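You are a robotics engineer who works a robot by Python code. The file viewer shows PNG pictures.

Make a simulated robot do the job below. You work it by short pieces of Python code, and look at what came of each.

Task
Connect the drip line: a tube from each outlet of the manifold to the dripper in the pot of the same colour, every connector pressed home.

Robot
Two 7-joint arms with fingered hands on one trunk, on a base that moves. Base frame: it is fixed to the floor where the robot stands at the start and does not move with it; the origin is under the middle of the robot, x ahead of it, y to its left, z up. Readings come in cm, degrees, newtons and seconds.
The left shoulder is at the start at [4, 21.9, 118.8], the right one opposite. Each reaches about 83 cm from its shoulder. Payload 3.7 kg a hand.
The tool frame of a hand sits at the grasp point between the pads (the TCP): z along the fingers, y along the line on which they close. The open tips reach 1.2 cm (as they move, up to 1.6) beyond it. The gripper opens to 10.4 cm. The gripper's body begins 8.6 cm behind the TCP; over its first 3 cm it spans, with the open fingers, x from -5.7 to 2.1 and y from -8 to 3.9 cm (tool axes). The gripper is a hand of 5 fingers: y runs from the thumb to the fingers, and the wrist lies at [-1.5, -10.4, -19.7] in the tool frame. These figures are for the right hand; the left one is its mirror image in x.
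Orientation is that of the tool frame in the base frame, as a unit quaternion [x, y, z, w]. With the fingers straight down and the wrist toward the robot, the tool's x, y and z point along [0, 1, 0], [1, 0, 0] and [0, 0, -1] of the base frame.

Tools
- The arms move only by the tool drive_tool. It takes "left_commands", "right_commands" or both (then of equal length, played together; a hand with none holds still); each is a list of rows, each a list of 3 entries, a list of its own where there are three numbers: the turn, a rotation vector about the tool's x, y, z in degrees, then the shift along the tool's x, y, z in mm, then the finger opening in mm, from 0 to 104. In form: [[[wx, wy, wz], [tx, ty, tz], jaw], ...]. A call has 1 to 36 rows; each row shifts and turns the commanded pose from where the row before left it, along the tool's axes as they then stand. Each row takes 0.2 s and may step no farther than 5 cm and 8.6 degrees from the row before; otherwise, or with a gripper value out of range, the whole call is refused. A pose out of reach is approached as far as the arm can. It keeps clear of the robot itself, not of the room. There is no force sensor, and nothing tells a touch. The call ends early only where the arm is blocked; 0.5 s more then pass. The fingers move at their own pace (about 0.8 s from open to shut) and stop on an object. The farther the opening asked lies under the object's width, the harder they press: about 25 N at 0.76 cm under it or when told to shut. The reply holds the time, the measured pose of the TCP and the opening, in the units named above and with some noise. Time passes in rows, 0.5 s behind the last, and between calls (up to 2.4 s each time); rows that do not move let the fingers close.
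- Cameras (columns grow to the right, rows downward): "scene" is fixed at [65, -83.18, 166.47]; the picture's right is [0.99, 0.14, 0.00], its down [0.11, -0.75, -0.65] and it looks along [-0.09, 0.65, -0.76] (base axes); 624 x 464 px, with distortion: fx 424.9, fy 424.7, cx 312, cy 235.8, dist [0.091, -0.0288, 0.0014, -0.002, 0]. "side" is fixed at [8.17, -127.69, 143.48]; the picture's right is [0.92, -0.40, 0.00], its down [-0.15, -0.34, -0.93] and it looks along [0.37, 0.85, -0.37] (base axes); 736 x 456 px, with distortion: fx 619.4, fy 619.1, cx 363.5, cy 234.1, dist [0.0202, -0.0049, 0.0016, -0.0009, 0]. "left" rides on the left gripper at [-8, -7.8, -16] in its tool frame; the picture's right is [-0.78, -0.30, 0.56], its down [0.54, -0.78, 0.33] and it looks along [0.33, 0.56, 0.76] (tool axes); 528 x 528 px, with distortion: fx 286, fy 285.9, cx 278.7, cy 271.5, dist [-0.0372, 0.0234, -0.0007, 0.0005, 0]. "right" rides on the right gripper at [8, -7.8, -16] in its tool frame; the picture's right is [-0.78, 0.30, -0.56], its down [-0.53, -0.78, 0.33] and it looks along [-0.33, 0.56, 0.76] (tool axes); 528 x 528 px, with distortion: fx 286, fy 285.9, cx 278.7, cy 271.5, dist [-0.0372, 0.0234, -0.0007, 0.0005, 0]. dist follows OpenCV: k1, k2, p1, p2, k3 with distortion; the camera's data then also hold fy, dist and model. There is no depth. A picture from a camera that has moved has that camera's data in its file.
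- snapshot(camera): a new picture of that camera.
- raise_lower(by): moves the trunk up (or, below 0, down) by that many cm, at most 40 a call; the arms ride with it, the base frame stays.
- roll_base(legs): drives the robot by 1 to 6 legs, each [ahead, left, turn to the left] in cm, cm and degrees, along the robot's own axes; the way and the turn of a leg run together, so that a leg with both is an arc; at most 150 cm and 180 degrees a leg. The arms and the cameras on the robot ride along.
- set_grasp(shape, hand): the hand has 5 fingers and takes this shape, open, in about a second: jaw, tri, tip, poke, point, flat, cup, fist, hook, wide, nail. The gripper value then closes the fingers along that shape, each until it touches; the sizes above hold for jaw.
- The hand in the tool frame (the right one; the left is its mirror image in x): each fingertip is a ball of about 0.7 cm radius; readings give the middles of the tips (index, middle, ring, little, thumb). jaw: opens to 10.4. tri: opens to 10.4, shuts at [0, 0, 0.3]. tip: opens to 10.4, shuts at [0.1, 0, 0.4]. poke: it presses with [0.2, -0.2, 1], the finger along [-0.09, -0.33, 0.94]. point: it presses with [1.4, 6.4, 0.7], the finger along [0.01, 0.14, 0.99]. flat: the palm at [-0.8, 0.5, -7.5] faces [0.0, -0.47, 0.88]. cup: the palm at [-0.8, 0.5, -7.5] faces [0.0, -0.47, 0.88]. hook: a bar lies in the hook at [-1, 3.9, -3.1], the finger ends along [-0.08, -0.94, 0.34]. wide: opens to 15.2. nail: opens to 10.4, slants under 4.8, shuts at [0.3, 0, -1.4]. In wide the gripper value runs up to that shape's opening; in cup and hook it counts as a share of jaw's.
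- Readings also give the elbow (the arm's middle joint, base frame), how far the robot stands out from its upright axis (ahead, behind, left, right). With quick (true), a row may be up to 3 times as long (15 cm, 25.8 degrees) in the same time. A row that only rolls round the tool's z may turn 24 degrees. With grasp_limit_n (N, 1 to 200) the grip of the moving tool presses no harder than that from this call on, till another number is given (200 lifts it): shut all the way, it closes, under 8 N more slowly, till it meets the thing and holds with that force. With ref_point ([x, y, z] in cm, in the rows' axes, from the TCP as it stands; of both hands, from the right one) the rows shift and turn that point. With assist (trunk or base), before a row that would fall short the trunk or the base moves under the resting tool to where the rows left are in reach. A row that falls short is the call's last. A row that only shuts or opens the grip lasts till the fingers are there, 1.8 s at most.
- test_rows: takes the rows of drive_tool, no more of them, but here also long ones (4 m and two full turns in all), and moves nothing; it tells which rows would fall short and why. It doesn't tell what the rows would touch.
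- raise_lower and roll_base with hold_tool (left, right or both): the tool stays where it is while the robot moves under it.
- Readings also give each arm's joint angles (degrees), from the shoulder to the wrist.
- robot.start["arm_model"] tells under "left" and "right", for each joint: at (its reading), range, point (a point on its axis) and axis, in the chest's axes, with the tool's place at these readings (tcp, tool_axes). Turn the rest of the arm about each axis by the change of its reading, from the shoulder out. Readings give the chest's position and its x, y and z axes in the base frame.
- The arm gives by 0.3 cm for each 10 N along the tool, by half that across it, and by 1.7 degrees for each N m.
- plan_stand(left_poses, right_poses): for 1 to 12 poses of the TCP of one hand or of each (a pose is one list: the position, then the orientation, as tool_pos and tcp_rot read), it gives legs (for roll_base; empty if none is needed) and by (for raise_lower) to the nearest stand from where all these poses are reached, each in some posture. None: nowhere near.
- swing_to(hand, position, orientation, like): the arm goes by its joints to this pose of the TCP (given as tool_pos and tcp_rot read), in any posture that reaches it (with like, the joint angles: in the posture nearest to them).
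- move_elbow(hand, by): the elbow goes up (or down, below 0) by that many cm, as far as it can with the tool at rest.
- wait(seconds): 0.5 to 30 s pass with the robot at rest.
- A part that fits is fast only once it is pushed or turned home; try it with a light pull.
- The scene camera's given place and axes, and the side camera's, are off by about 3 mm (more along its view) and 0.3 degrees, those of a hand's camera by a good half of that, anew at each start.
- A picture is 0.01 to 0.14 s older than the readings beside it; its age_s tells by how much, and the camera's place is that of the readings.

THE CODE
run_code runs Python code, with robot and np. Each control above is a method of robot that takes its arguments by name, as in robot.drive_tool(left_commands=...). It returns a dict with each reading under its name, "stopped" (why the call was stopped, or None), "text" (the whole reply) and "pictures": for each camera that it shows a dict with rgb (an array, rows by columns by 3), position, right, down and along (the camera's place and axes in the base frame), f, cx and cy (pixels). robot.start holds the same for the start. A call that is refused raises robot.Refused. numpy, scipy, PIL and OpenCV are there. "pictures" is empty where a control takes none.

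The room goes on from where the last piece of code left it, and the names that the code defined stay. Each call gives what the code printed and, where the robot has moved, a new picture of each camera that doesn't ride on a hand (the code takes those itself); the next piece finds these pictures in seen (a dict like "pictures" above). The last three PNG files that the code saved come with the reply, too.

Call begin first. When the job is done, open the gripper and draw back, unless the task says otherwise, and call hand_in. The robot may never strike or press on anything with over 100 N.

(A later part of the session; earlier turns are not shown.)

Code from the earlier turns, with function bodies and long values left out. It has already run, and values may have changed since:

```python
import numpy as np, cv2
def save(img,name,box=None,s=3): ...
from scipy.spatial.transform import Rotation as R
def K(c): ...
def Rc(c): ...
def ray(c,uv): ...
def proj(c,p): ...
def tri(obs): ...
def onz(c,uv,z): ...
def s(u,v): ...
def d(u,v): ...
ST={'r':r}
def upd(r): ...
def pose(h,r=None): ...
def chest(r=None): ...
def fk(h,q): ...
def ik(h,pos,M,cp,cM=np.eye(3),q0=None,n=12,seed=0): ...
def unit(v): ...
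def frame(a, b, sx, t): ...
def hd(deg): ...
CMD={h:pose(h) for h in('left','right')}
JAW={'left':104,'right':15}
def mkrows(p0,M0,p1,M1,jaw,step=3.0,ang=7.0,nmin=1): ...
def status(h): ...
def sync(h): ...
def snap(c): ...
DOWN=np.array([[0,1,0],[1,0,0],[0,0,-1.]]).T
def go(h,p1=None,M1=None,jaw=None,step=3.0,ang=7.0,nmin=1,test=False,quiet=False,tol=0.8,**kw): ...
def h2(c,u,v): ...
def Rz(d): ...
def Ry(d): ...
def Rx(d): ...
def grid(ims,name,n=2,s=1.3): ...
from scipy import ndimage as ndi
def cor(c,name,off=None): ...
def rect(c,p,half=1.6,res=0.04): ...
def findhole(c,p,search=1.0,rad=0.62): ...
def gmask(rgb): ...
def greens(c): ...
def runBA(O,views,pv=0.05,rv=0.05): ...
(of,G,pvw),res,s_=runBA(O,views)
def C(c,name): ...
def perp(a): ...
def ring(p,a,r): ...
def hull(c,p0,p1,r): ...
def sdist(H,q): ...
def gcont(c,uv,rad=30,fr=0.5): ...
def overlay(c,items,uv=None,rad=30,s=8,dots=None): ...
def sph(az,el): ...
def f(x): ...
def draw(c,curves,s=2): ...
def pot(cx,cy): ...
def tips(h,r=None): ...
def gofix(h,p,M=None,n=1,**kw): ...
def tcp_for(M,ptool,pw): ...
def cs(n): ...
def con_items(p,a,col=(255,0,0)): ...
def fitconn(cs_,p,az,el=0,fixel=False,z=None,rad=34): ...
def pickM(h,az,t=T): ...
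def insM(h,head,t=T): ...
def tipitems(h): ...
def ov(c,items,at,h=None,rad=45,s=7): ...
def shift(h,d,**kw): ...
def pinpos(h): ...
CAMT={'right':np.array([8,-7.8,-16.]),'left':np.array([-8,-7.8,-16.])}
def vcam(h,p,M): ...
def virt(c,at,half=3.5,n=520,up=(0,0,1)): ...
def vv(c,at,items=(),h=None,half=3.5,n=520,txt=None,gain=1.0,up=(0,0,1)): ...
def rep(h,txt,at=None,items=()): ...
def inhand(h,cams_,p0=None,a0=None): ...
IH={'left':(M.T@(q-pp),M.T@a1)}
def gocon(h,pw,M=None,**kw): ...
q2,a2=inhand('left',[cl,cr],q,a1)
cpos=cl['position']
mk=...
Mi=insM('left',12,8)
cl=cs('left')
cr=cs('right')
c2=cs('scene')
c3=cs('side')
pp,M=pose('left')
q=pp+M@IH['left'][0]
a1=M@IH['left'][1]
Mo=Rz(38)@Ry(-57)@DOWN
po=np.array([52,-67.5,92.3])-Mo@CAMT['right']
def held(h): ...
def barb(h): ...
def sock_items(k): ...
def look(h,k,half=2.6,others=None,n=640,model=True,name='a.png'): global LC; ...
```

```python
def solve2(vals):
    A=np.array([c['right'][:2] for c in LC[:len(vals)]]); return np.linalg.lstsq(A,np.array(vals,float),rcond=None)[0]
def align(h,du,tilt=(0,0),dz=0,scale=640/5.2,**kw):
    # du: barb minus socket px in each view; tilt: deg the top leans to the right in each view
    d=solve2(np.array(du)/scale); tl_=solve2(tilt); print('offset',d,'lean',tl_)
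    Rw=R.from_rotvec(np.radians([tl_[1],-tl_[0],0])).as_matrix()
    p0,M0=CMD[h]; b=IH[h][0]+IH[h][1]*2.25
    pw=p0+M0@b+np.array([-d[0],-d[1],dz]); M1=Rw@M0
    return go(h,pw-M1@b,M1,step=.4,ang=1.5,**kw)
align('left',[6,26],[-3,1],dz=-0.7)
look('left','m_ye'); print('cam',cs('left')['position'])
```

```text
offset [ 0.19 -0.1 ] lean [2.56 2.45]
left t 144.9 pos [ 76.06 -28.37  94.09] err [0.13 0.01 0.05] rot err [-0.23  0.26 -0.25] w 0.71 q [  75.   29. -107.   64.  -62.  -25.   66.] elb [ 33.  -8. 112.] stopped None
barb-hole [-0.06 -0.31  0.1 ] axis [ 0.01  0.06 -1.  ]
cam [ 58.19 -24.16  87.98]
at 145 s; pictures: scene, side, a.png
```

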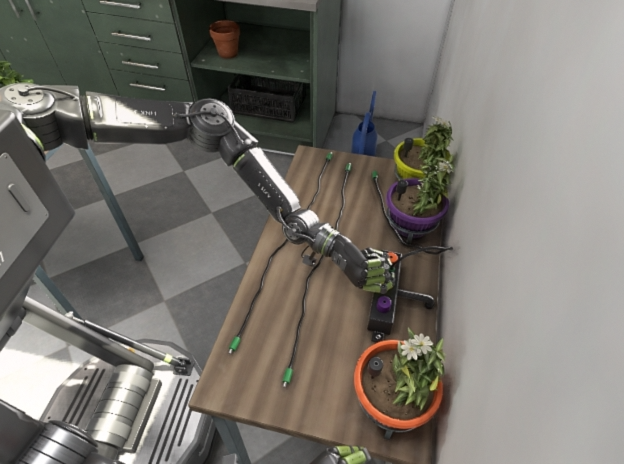

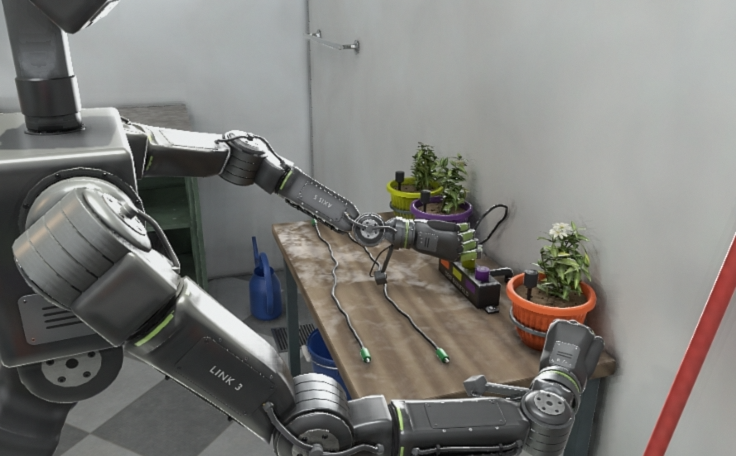

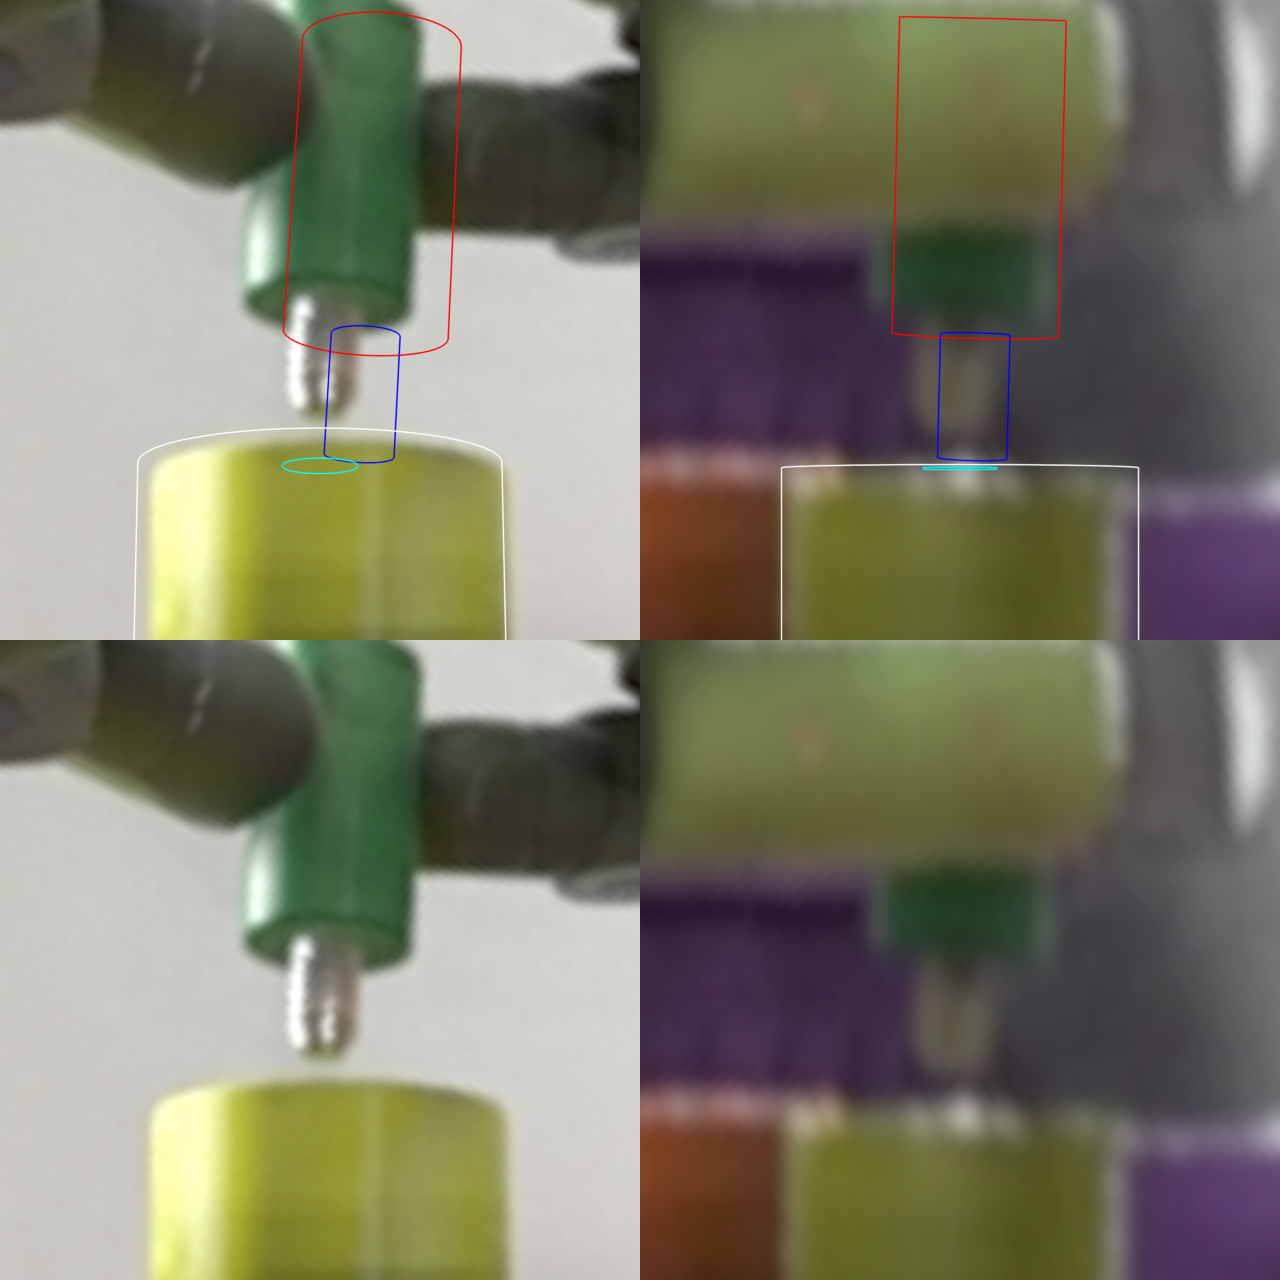

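```python
def look(h,k,half=2.6,others=None,n=640,name='a.png',dz=1.0):
    o='right' if h=='left' else 'left'
    global LC
    LC=[cs(h)]+[cs(x) for x in (others or [o])]
    at=G[k]+[0,0,dz]
    ims=[vv(c,at,(),None,half,n,gain=1.3) for c in LC]
    for im in ims:
        for x in range(0,n,40): cv2.line(im,(x,n-8),(x,n),(255,0,0),1); cv2.line(im,(x,0),(x,8),(255,0,0),1)
    grid(ims,name,len(LC),1)
    LC=[virt(c,at,half,n) for c in LC]
align('left',[-7,-2],[1,0],dz=0)
shift('left',[0,0,-0.8],step=.2)
look('left','m_ye')
```

```text
offset [0.01 0.06] lean [-0.52 -0.9 ]
left t 145.7 pos [ 76.11 -28.37  94.14] err [0.17 0.02 0.12] rot err [ 0.12  0.33 -0.23] w 0.71 q [  76.   29. -107.   64.  -62.  -24.   66.] elb [ 32.  -8. 112.] stopped None
left t 146.9 pos [ 75.98 -28.25  93.4 ] err [0.04 0.14 0.18] rot err [ 0.05  0.17 -0.3 ] w 0.71 q [  74.   29. -107.   63.  -64.  -25.   68.] elb [ 32.  -8. 111.] stopped None
at 147 s; pictures: scene, side, a.png
```

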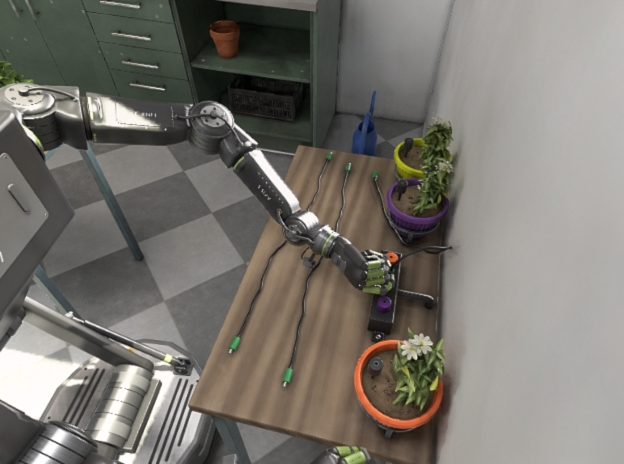

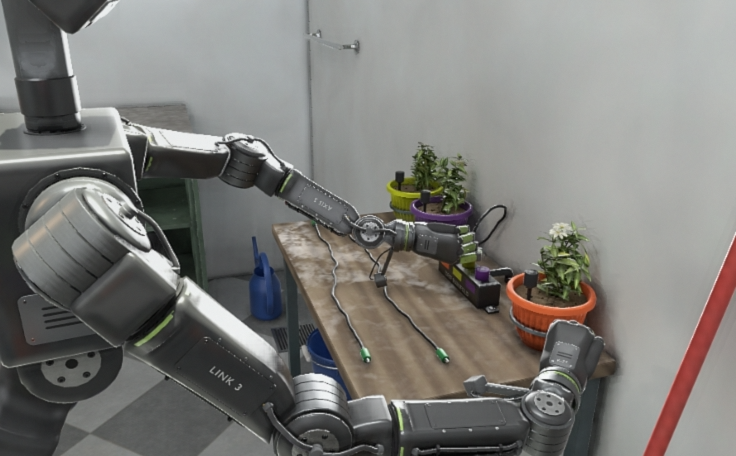

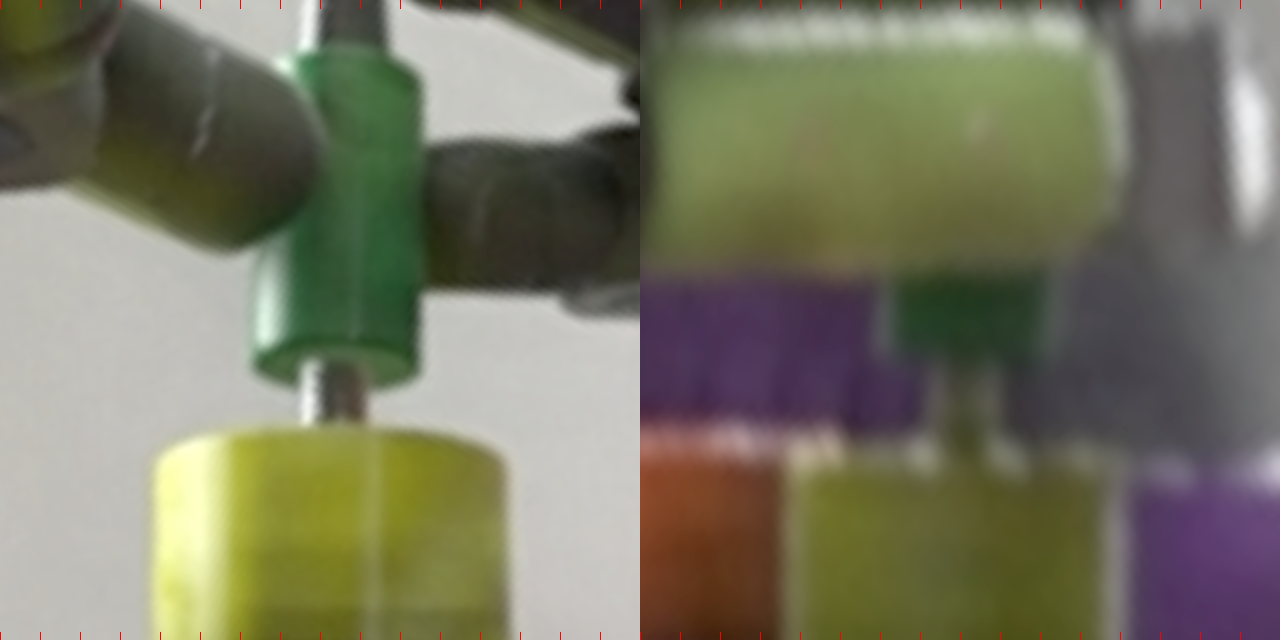

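```python
align('left',[4,12],[0,0],dz=0)
look('left','m_ye',name='a.png')
shift('left',[0,0,-0.4],step=.2)
look('left','m_ye',name='b.png'); print(ST['r']['left_fingertips'],ST['r']['left_joint angles'])
```

```text
offset [ 0.08 -0.05] lean [0. 0.]
left t 147.1 pos [ 75.98 -28.25  93.39] err [0.12 0.08 0.17] rot err [ 0.05  0.17 -0.3 ] w 0.71 q [  74.   29. -107.   63.  -64.  -25.   68.] elb [ 32.  -8. 111.] stopped None
left t 147.9 pos [ 76.   -28.2   93.26] err [0.14 0.13 0.44] rot err [ 0.05  0.17 -0.3 ] w 0.68 q [  74.   29. -106.   63.  -64.  -25.   68.] elb [ 32.  -8. 111.] stopped None
[[-0.4, 0.92, -1.38], [0.76, -0.17, -5.89], [2.49, -0.33, -6.61], [3.79, -0.54, -7.12], [-0.3, -1.19, -1.54]] [74.1, 28.7, -106.5, 62.7, -64.4, -25.1, 68.3]
at 148 s; pictures: scene, side, a.png, b.png
```

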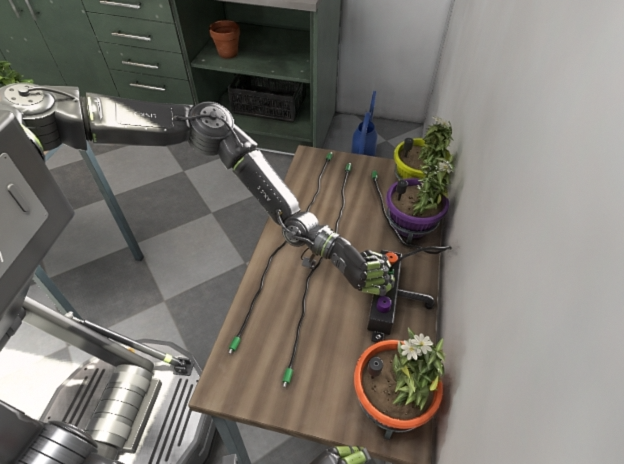

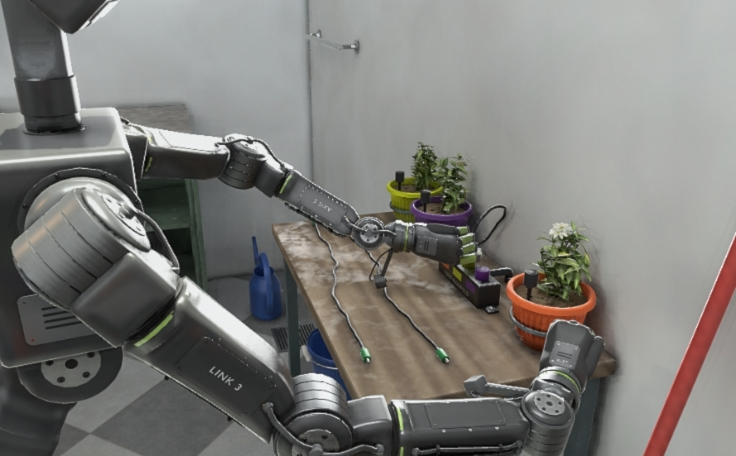

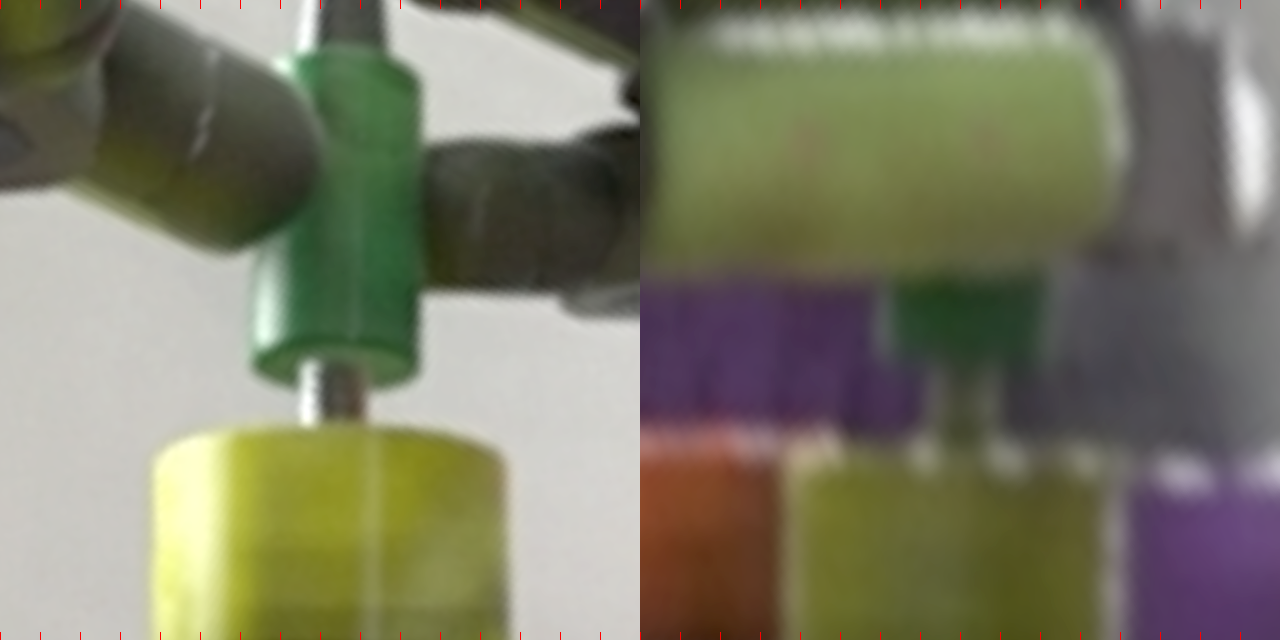

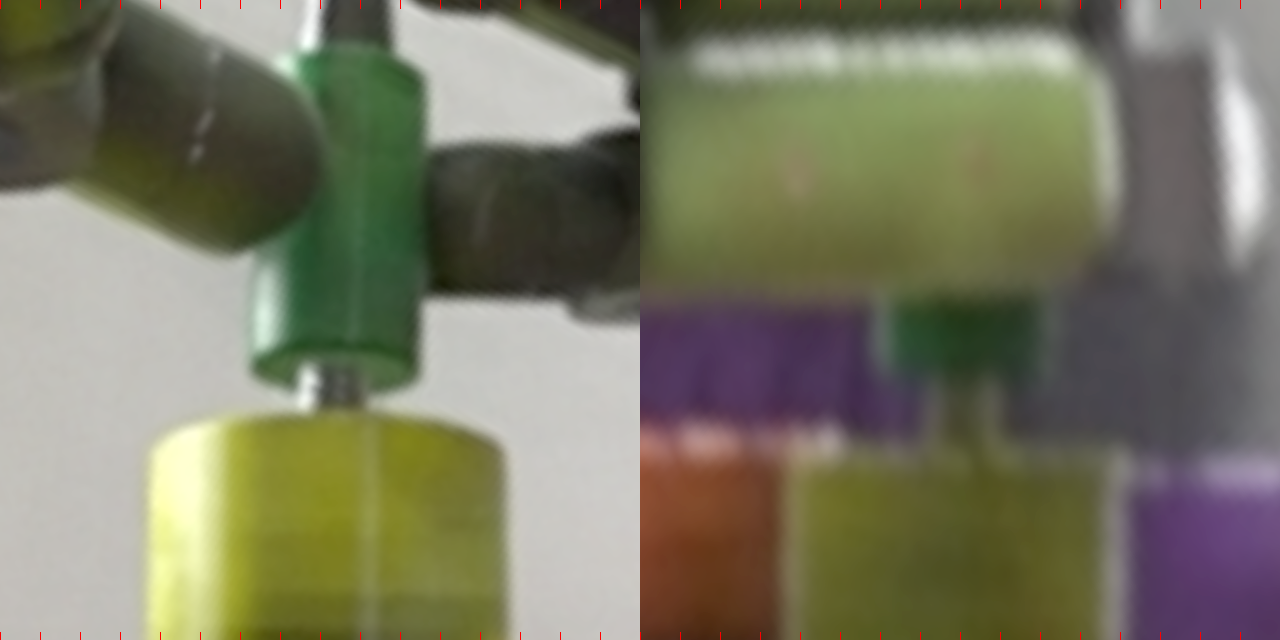

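```python
cl=cs('left'); cpos=cl['position']; print(cpos)
cb=cpos-1.3*cl['along']; foot=np.array([cb[0],cb[1],84.35])
mk=[(cpos-[0,0,.01],cpos+[0,0,.01],.1,(255,0,0)),(foot-[0,0,.01],foot,1.0,(255,255,0))]
c3=cs('side');c2=cs('scene');cr=cs('right')
print(proj(cr,cpos))
grid([vv(c3,cpos,mk,half=7),vv(c2,cpos,mk,half=7),vv(cr,G['m_ye'],half=10)],'a.png',3,1)
save(cl['rgb'],'b.png',None,2)
```

```text
[ 58.01 -24.24  87.2 ]
[-425.42  -51.38]
at 148 s; pictures: a.png, b.png
```

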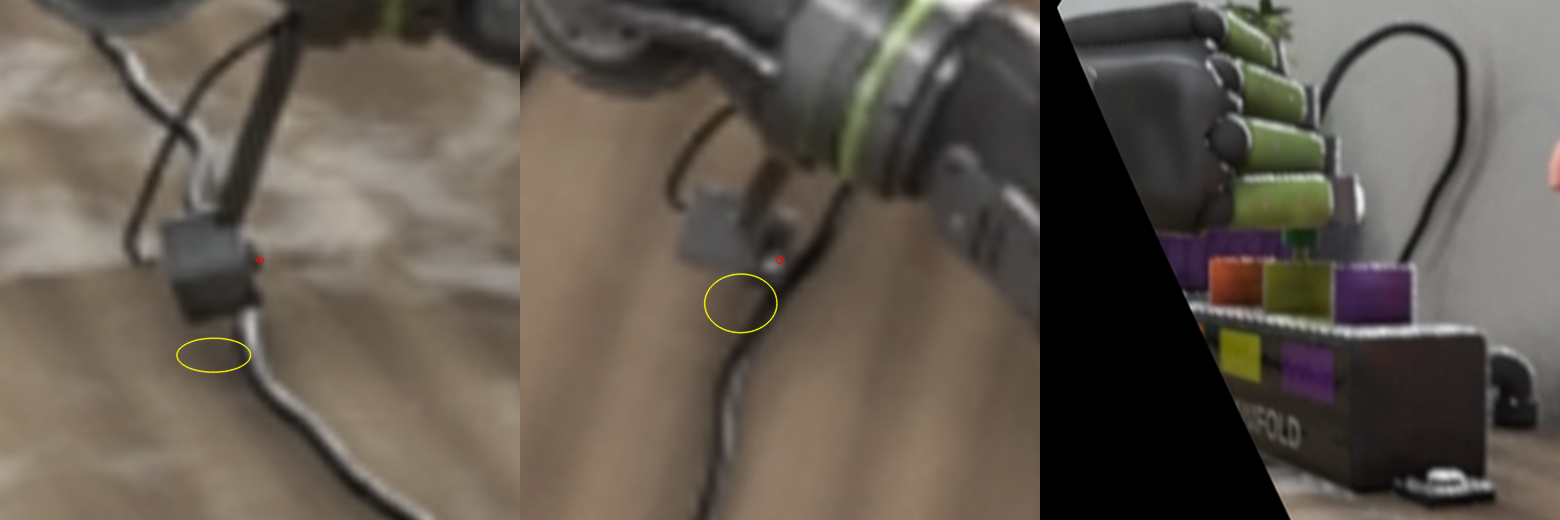

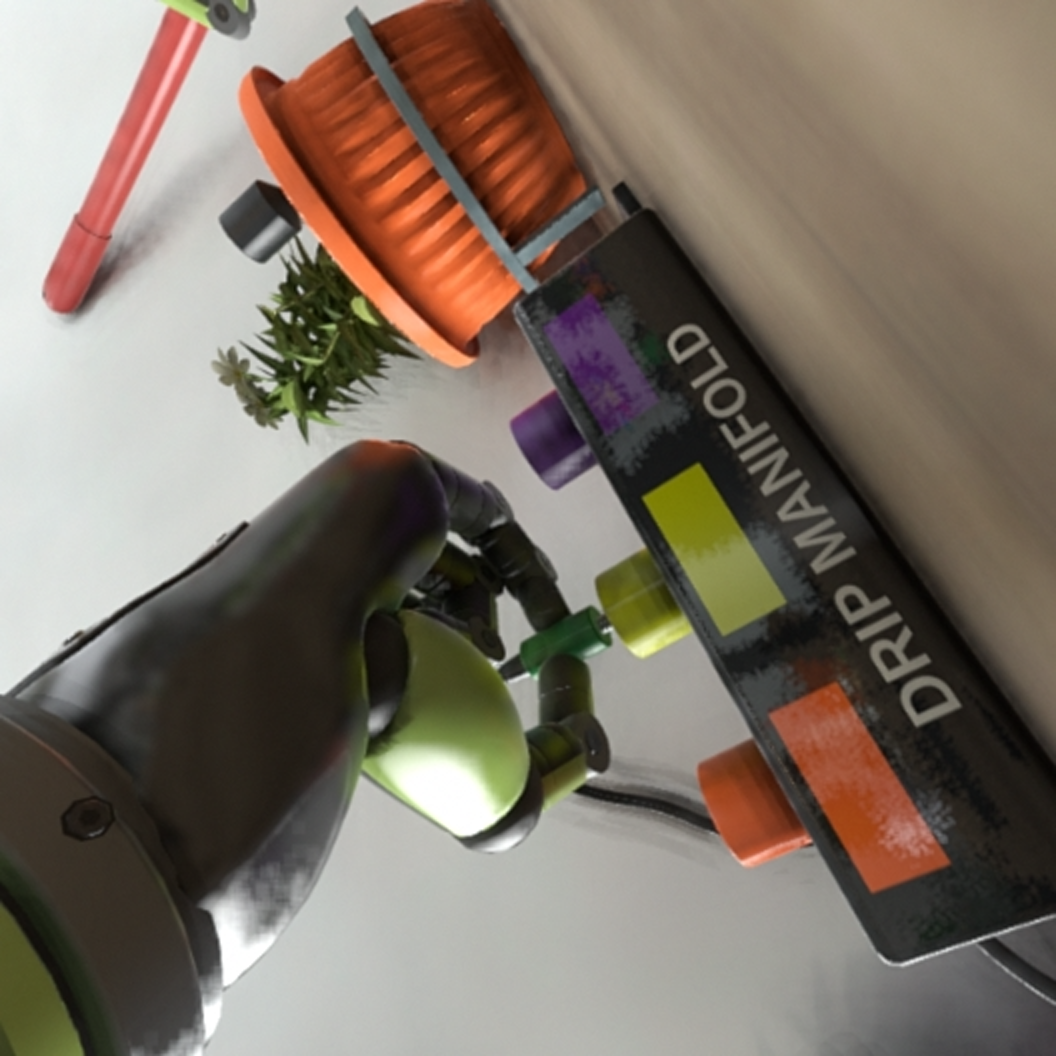

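```python
shift('left',[0,0,-0.3],step=.15)
look('left','m_ye',name='a.png')
shift('left',[0,0,-0.3],step=.15,tol=1.3)
look('left','m_ye',name='b.png'); print(ST['r']['left_fingertips'],ST['r']['left_joint angles'])
```

```text
left t 148.7 pos [ 76.06 -28.27  93.24] err [0.2  0.06 0.72] rot err [-0.1  -0.01 -0.3 ] w 0.7 q [  74.   28. -106.   62.  -65.  -25.   69.] elb [ 32.  -8. 110.] stopped None
left t 149.4 pos [ 76.07 -28.41  93.07] err [ 0.21 -0.08  0.85] rot err [-0.07 -0.17 -0.14] w 0.71 q [  74.   28. -106.   61.  -66.  -25.   70.] elb [ 32.  -9. 110.] stopped None
[[-0.28, 1.0, -1.32], [0.76, -0.17, -5.89], [2.49, -0.33, -6.61], [3.79, -0.54, -7.12], [-0.27, -1.2, -1.5]] [73.5, 28.1, -106.1, 61.3, -66.0, -25.1, 69.7]
at 149 s; pictures: scene, side, a.png, b.png
```

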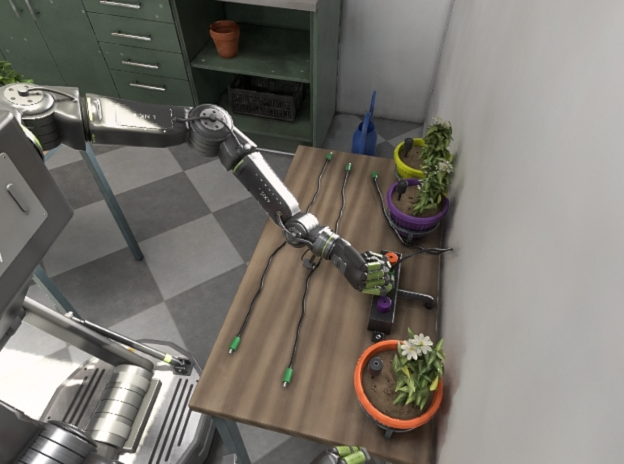

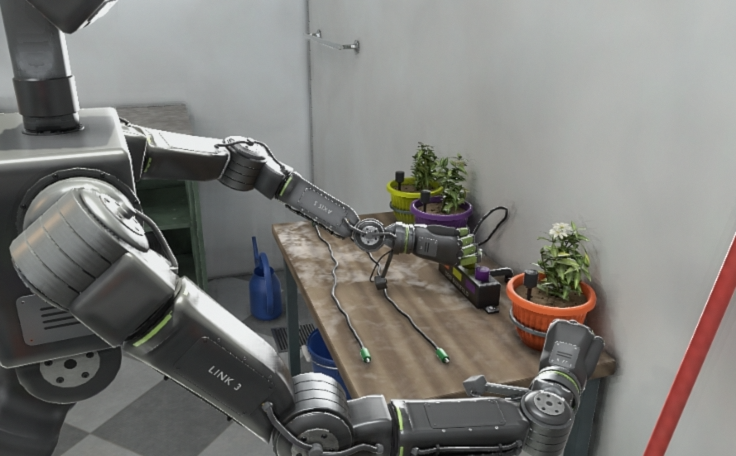

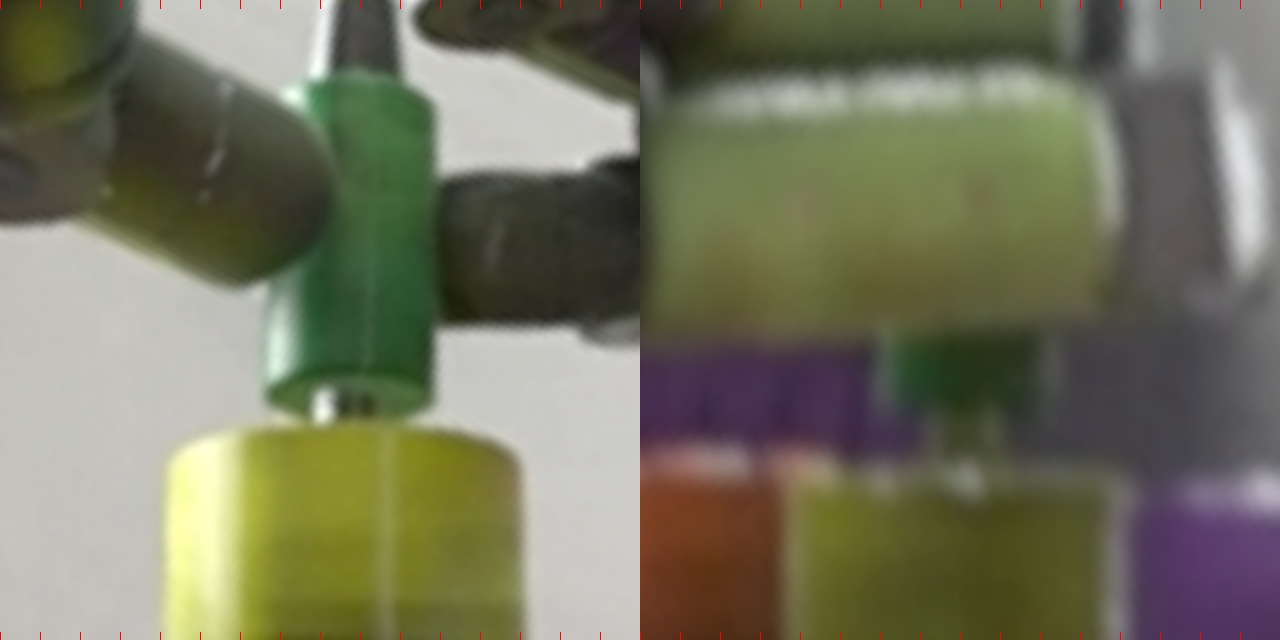

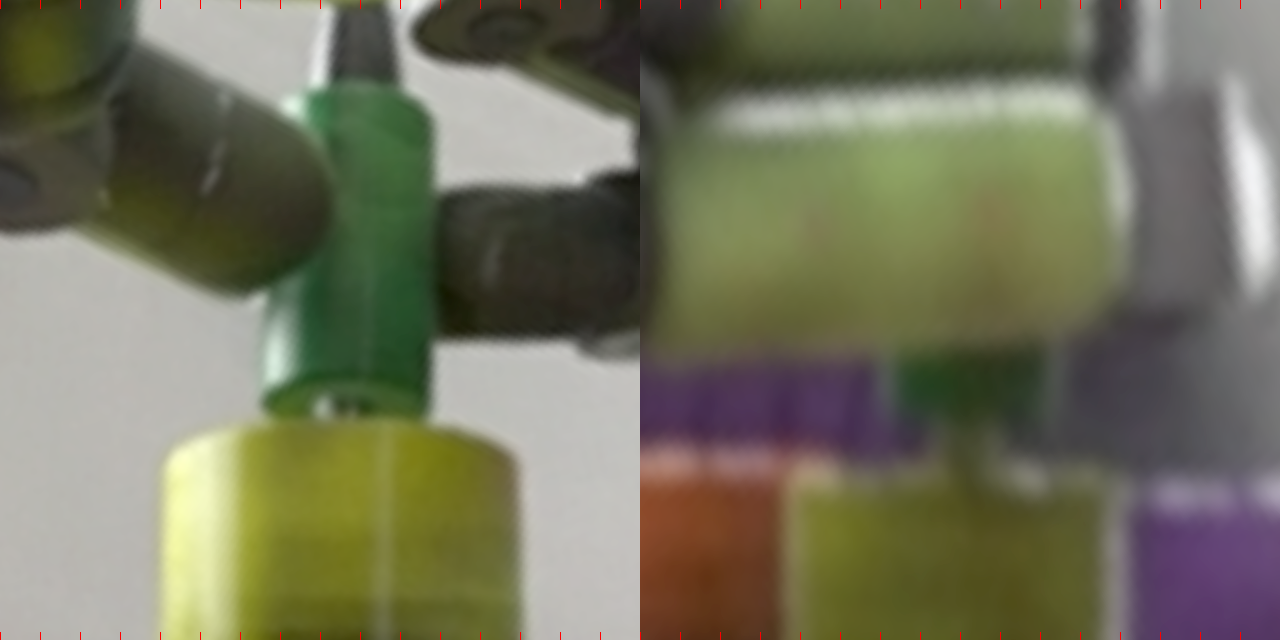

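```python
print(ST['r']['chest position'],ST['r']['chest axes'],ST['r']['right_tool_pos'])
def wiggle(h,rad=0.2,n=8,turns=1,dz=0,**kw):
    p0,M=CMD[h]; pts_=[p0]+[p0+np.array([rad*np.cos(2*np.pi*i/n),rad*np.sin(2*np.pi*i/n),dz*(i+1)/(n*turns+1)]) for i in range(n*turns+1)]+[p0+[0,0,dz]]
    rows=[[[0,0,0],list(map(float,M.T@(b-a_)*10)),float(JAW[h])] for a_,b in zip(pts_[:-1],pts_[1:])]
    r=upd(robot.drive_tool(**{h+'_commands':rows},**kw)); CMD[h]=(pts_[-1],M); status(h)
wiggle('left',0.2)
look('left','m_ye',name='b.png'); print(ST['r']['chest position'],ST['r']['chest axes'],ST['r']['right_tool_pos'])
```

```text
[1.11, -43.66, 119.24] [[1.0, -0.0022, -0.0016], [0.0022, 1.0, 0.0005], [0.0016, -0.0005, 1.0]] [70.89, -62.8, 90.07]
left t 151.7 pos [ 75.97 -28.21  92.79] err [0.11 0.12 0.57] rot err [ 0.06  0.   -0.3 ] w 0.75 q [  74.   28. -108.   62.  -65.  -26.   70.] elb [ 33.  -8. 110.] stopped None
[1.27, -43.66, 119.15] [[1.0, -0.0023, -0.0019], [0.0023, 1.0, 0.0004], [0.0019, -0.0004, 1.0]] [70.92, -62.81, 90.05]
at 152 s; pictures: scene, side, b.png
```

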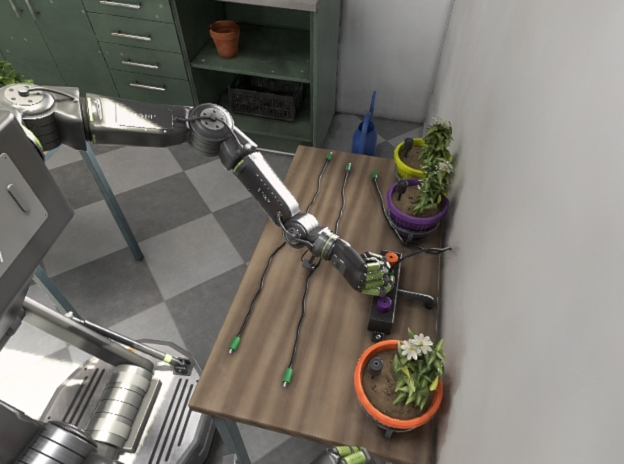

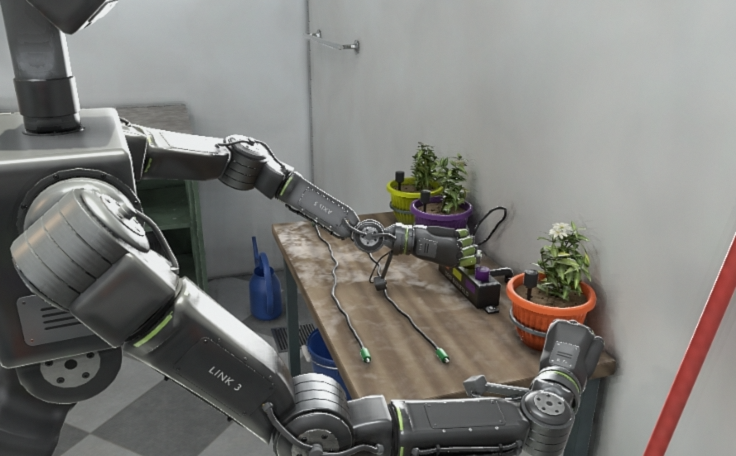

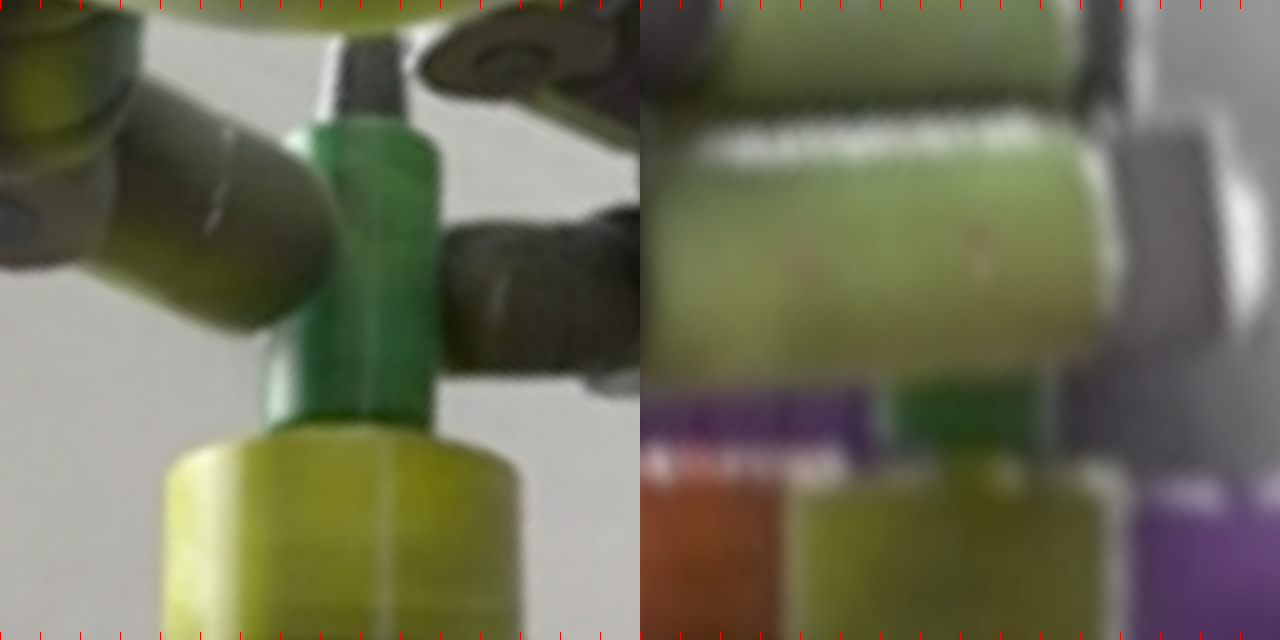

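```python
wiggle('left',0.2,dz=-0.25)
look('left','m_ye',name='a.png')
wiggle('left',0.15,dz=0)
look('left','m_ye',name='b.png'); print(cs('left')['position'],ST['r']['left_fingertips'])
```

```text
left t 154.1 pos [ 75.95 -28.24  92.56] err [0.09 0.09 0.59] rot err [-0.1  -0.01 -0.3 ] w 0.78 q [  74.   28. -107.   61.  -66.  -26.   71.] elb [ 33.  -9. 111.] stopped None
left t 156.3 pos [ 75.9  -28.21  92.55] err [0.04 0.12 0.58] rot err [-0.1  -0.01 -0.3 ] w 0.75 q [  73.   28. -107.   61.  -66.  -25.   70.] elb [ 33.  -9. 111.] stopped None
[ 58.06 -24.23  86.43] [[-0.48, 0.93, -1.39], [0.76, -0.17, -5.89], [2.49, -0.33, -6.61], [3.79, -0.54, -7.12], [-0.26, -1.16, -1.48]]
at 156 s; pictures: scene, side, a.png, b.png
```

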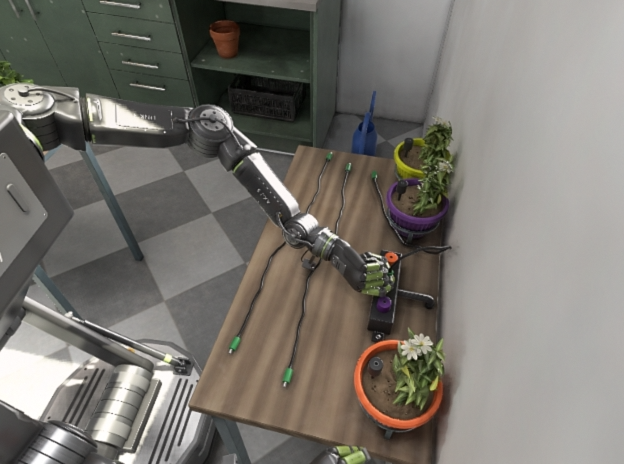

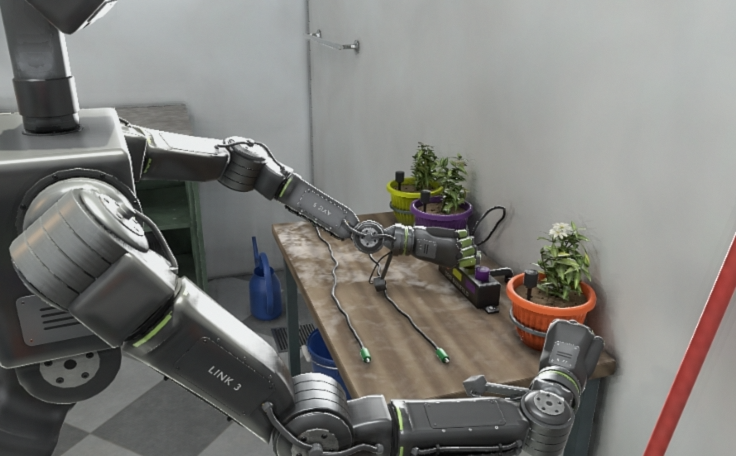

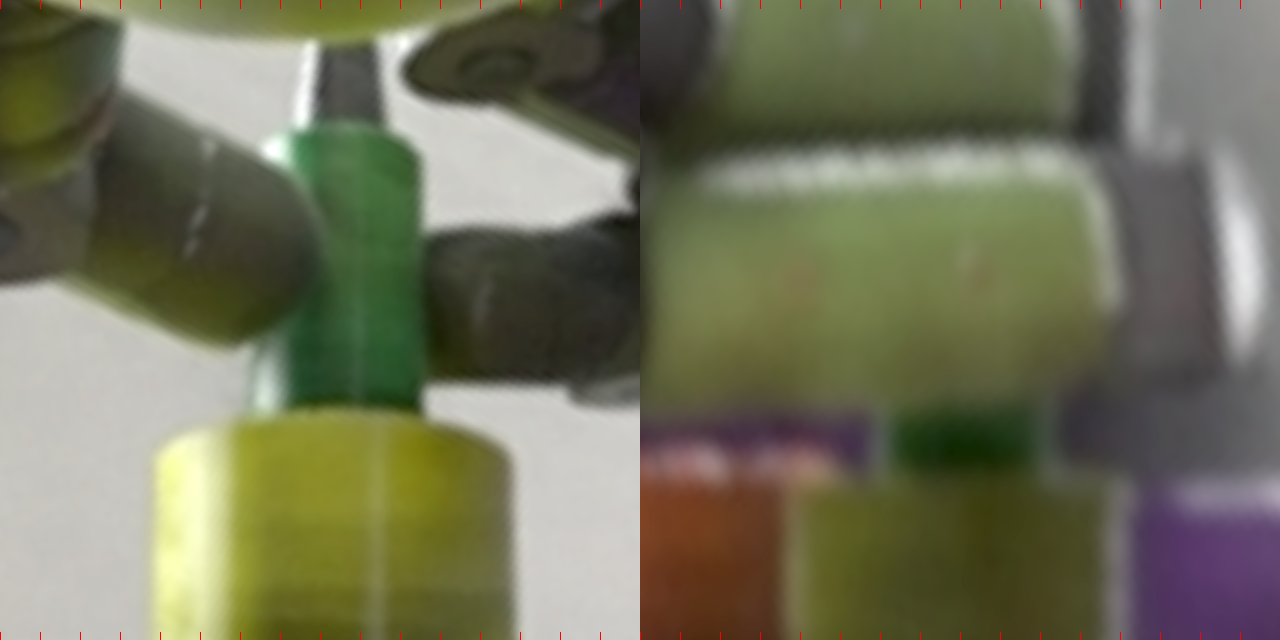

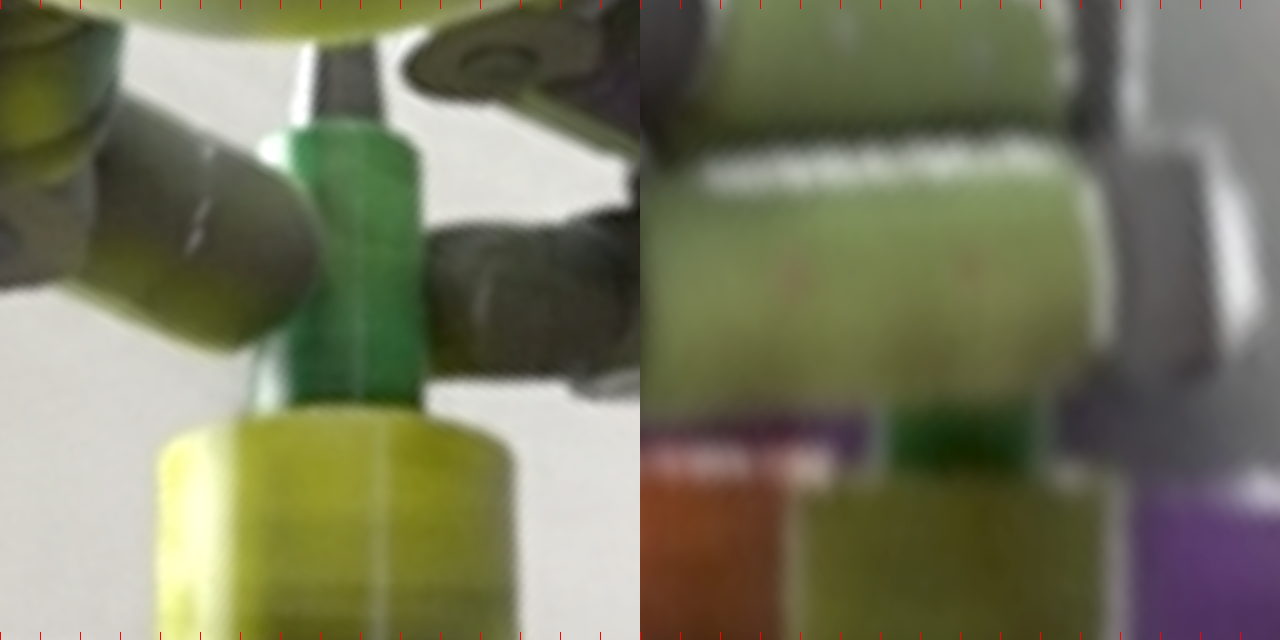

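```python
def prof(h,k,n=3,x0=335,x1=375):
    ims=[virt(cs(h),G[k]+[0,0,1.0],2.6,640)['rgb'].astype(float) for i in range(n)]
    a=np.mean(ims,0)[:,x0:x1].mean(1); g=(a[:,1]-a[:,0])/(a[:,1]+10)
    g=ndi.gaussian_filter1d(g,2); d=np.gradient(g)
    top=30+np.argmax(d[30:250]); bot=330+np.argmin(d[330:560]); print('top',top,'bot',bot,'len',bot-top); return bot-top
prof('left','m_ye')
wiggle('left',0.12,dz=-0.2); prof('left','m_ye')
shift('left',[0,0,0.7],step=.2); prof('left','m_ye')
shift('left',[0,0,0.35],step=.15); prof('left','m_ye')
look('left','m_ye',name='a.png')
```

```text
top 112 bot 400 len 288
left t 158.5 pos [ 75.98 -28.14  92.57] err [0.12 0.19 0.8 ] rot err [-0.09 -0.01 -0.13] w 0.73 q [  73.   28. -106.   61.  -67.  -25.   71.] elb [ 33.  -8. 110.] stopped None
top 121 bot 409 len 288
left t 159.5 pos [ 75.94 -28.16  92.69] err [0.08 0.17 0.22] rot err [ 0.03  0.33 -0.3 ] w 0.73 q [  74.   28. -106.   62.  -65.  -25.   69.] elb [ 32.  -8. 111.] stopped None
top 117 bot 407 len 290
left t 160.4 pos [ 76.02 -28.2   92.65] err [ 0.16  0.13 -0.17] rot err [ 0.26  0.51 -0.23] w 0.73 q [  74.   29. -106.   62.  -65.  -25.   68.] elb [ 32.  -8. 111.] stopped None
top 115 bot 410 len 295
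at 161 s; pictures: scene, side, a.png
```

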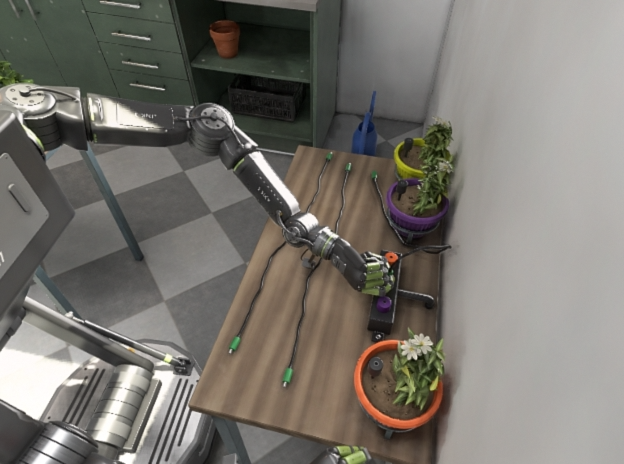

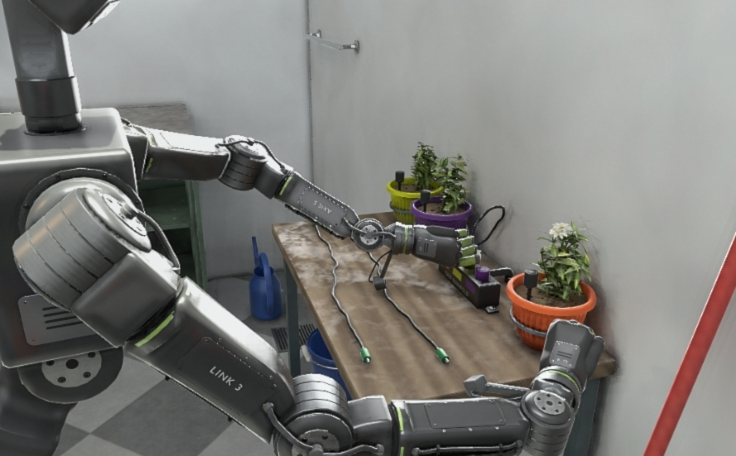

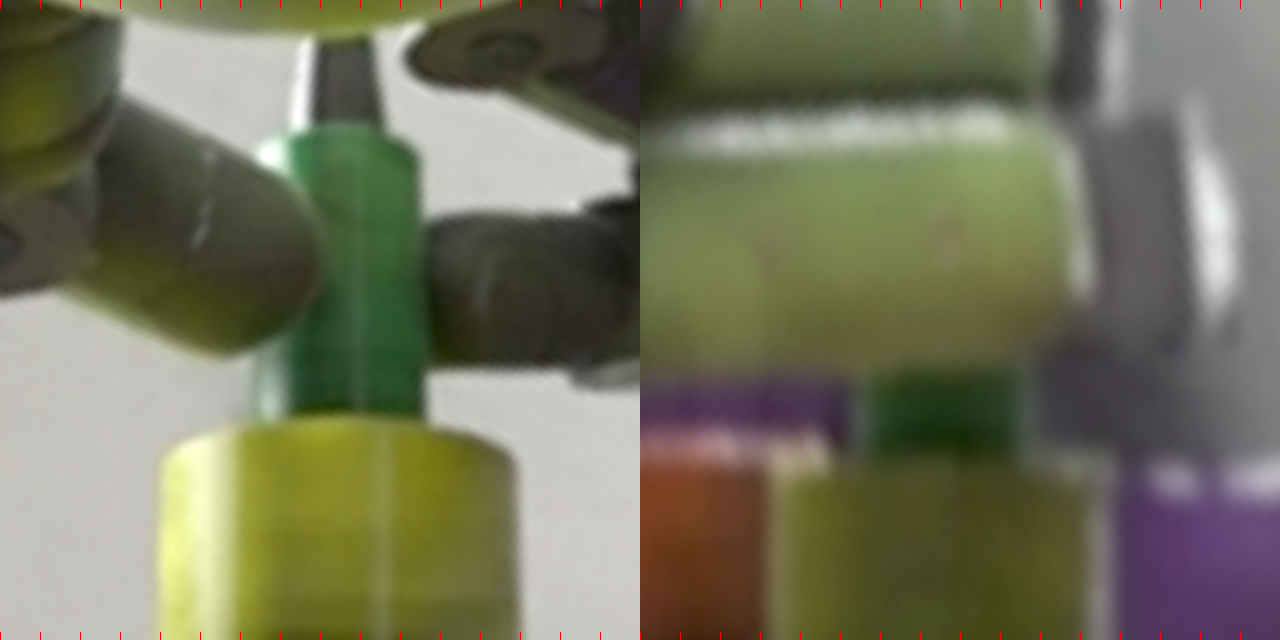

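```python
shift('left',[0,0,-0.95],step=.2); prof('left','m_ye')
shift('left',[0,0,0.55],step=.2); prof('left','m_ye')
go('left',jaw=26,nmin=3); prof('left','m_ye')
look('left','m_ye',name='a.png')
M=CMD['left'][1]
shift('left',-M[:,2]*2.5+[0,0,0.4],step=.6)
shift('left',-M[:,2]*5+[0,0,4],step=1.5)
look('left','m_ye',name='b.png')
```

```text
left t 161.8 pos [ 75.92 -28.12  92.6 ] err [0.06 0.21 0.73] rot err [-0.17 -0.02 -0.21] w 0.64 q [  73.   28. -107.   61.  -67.  -26.   71.] elb [ 33.  -8. 110.] stopped None
top 123 bot 413 len 290
left t 162.6 pos [ 75.92 -28.12  92.58] err [0.06 0.21 0.16] rot err [ 0.06  0.16 -0.14] w 0.63 q [  73.   28. -107.   61.  -66.  -26.   70.] elb [ 32.  -9. 111.] stopped None
top 139 bot 412 len 273
left t 164.3 pos [ 75.82 -28.09  92.5 ] err [-0.04  0.24  0.08] rot err [ 0.13  0.17 -0.23] w 2.71 q [  73.   28. -107.   62.  -66.  -26.   70.] elb [ 32.  -8. 111.] stopped None
top 136 bot 411 len 275
left t 165.7 pos [ 73.49 -28.64  93.17] err [0.07 0.22 0.1 ] rot err [ 0.13  0.17 -0.23] w 2.67 q [  75.   32. -108.   72.  -56.  -28.   58.] elb [ 32.  -6. 111.] stopped None
left t 167.2 pos [ 68.48 -29.66  97.67] err [-0.08  0.24  0.1 ] rot err [ 0.13  0.17 -0.23] w 2.67 q [  83.   39. -113.   92.  -38.  -36.   43.] elb [ 30.  -3. 115.] stopped None
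at 167 s; pictures: scene, side, a.png, b.png
```

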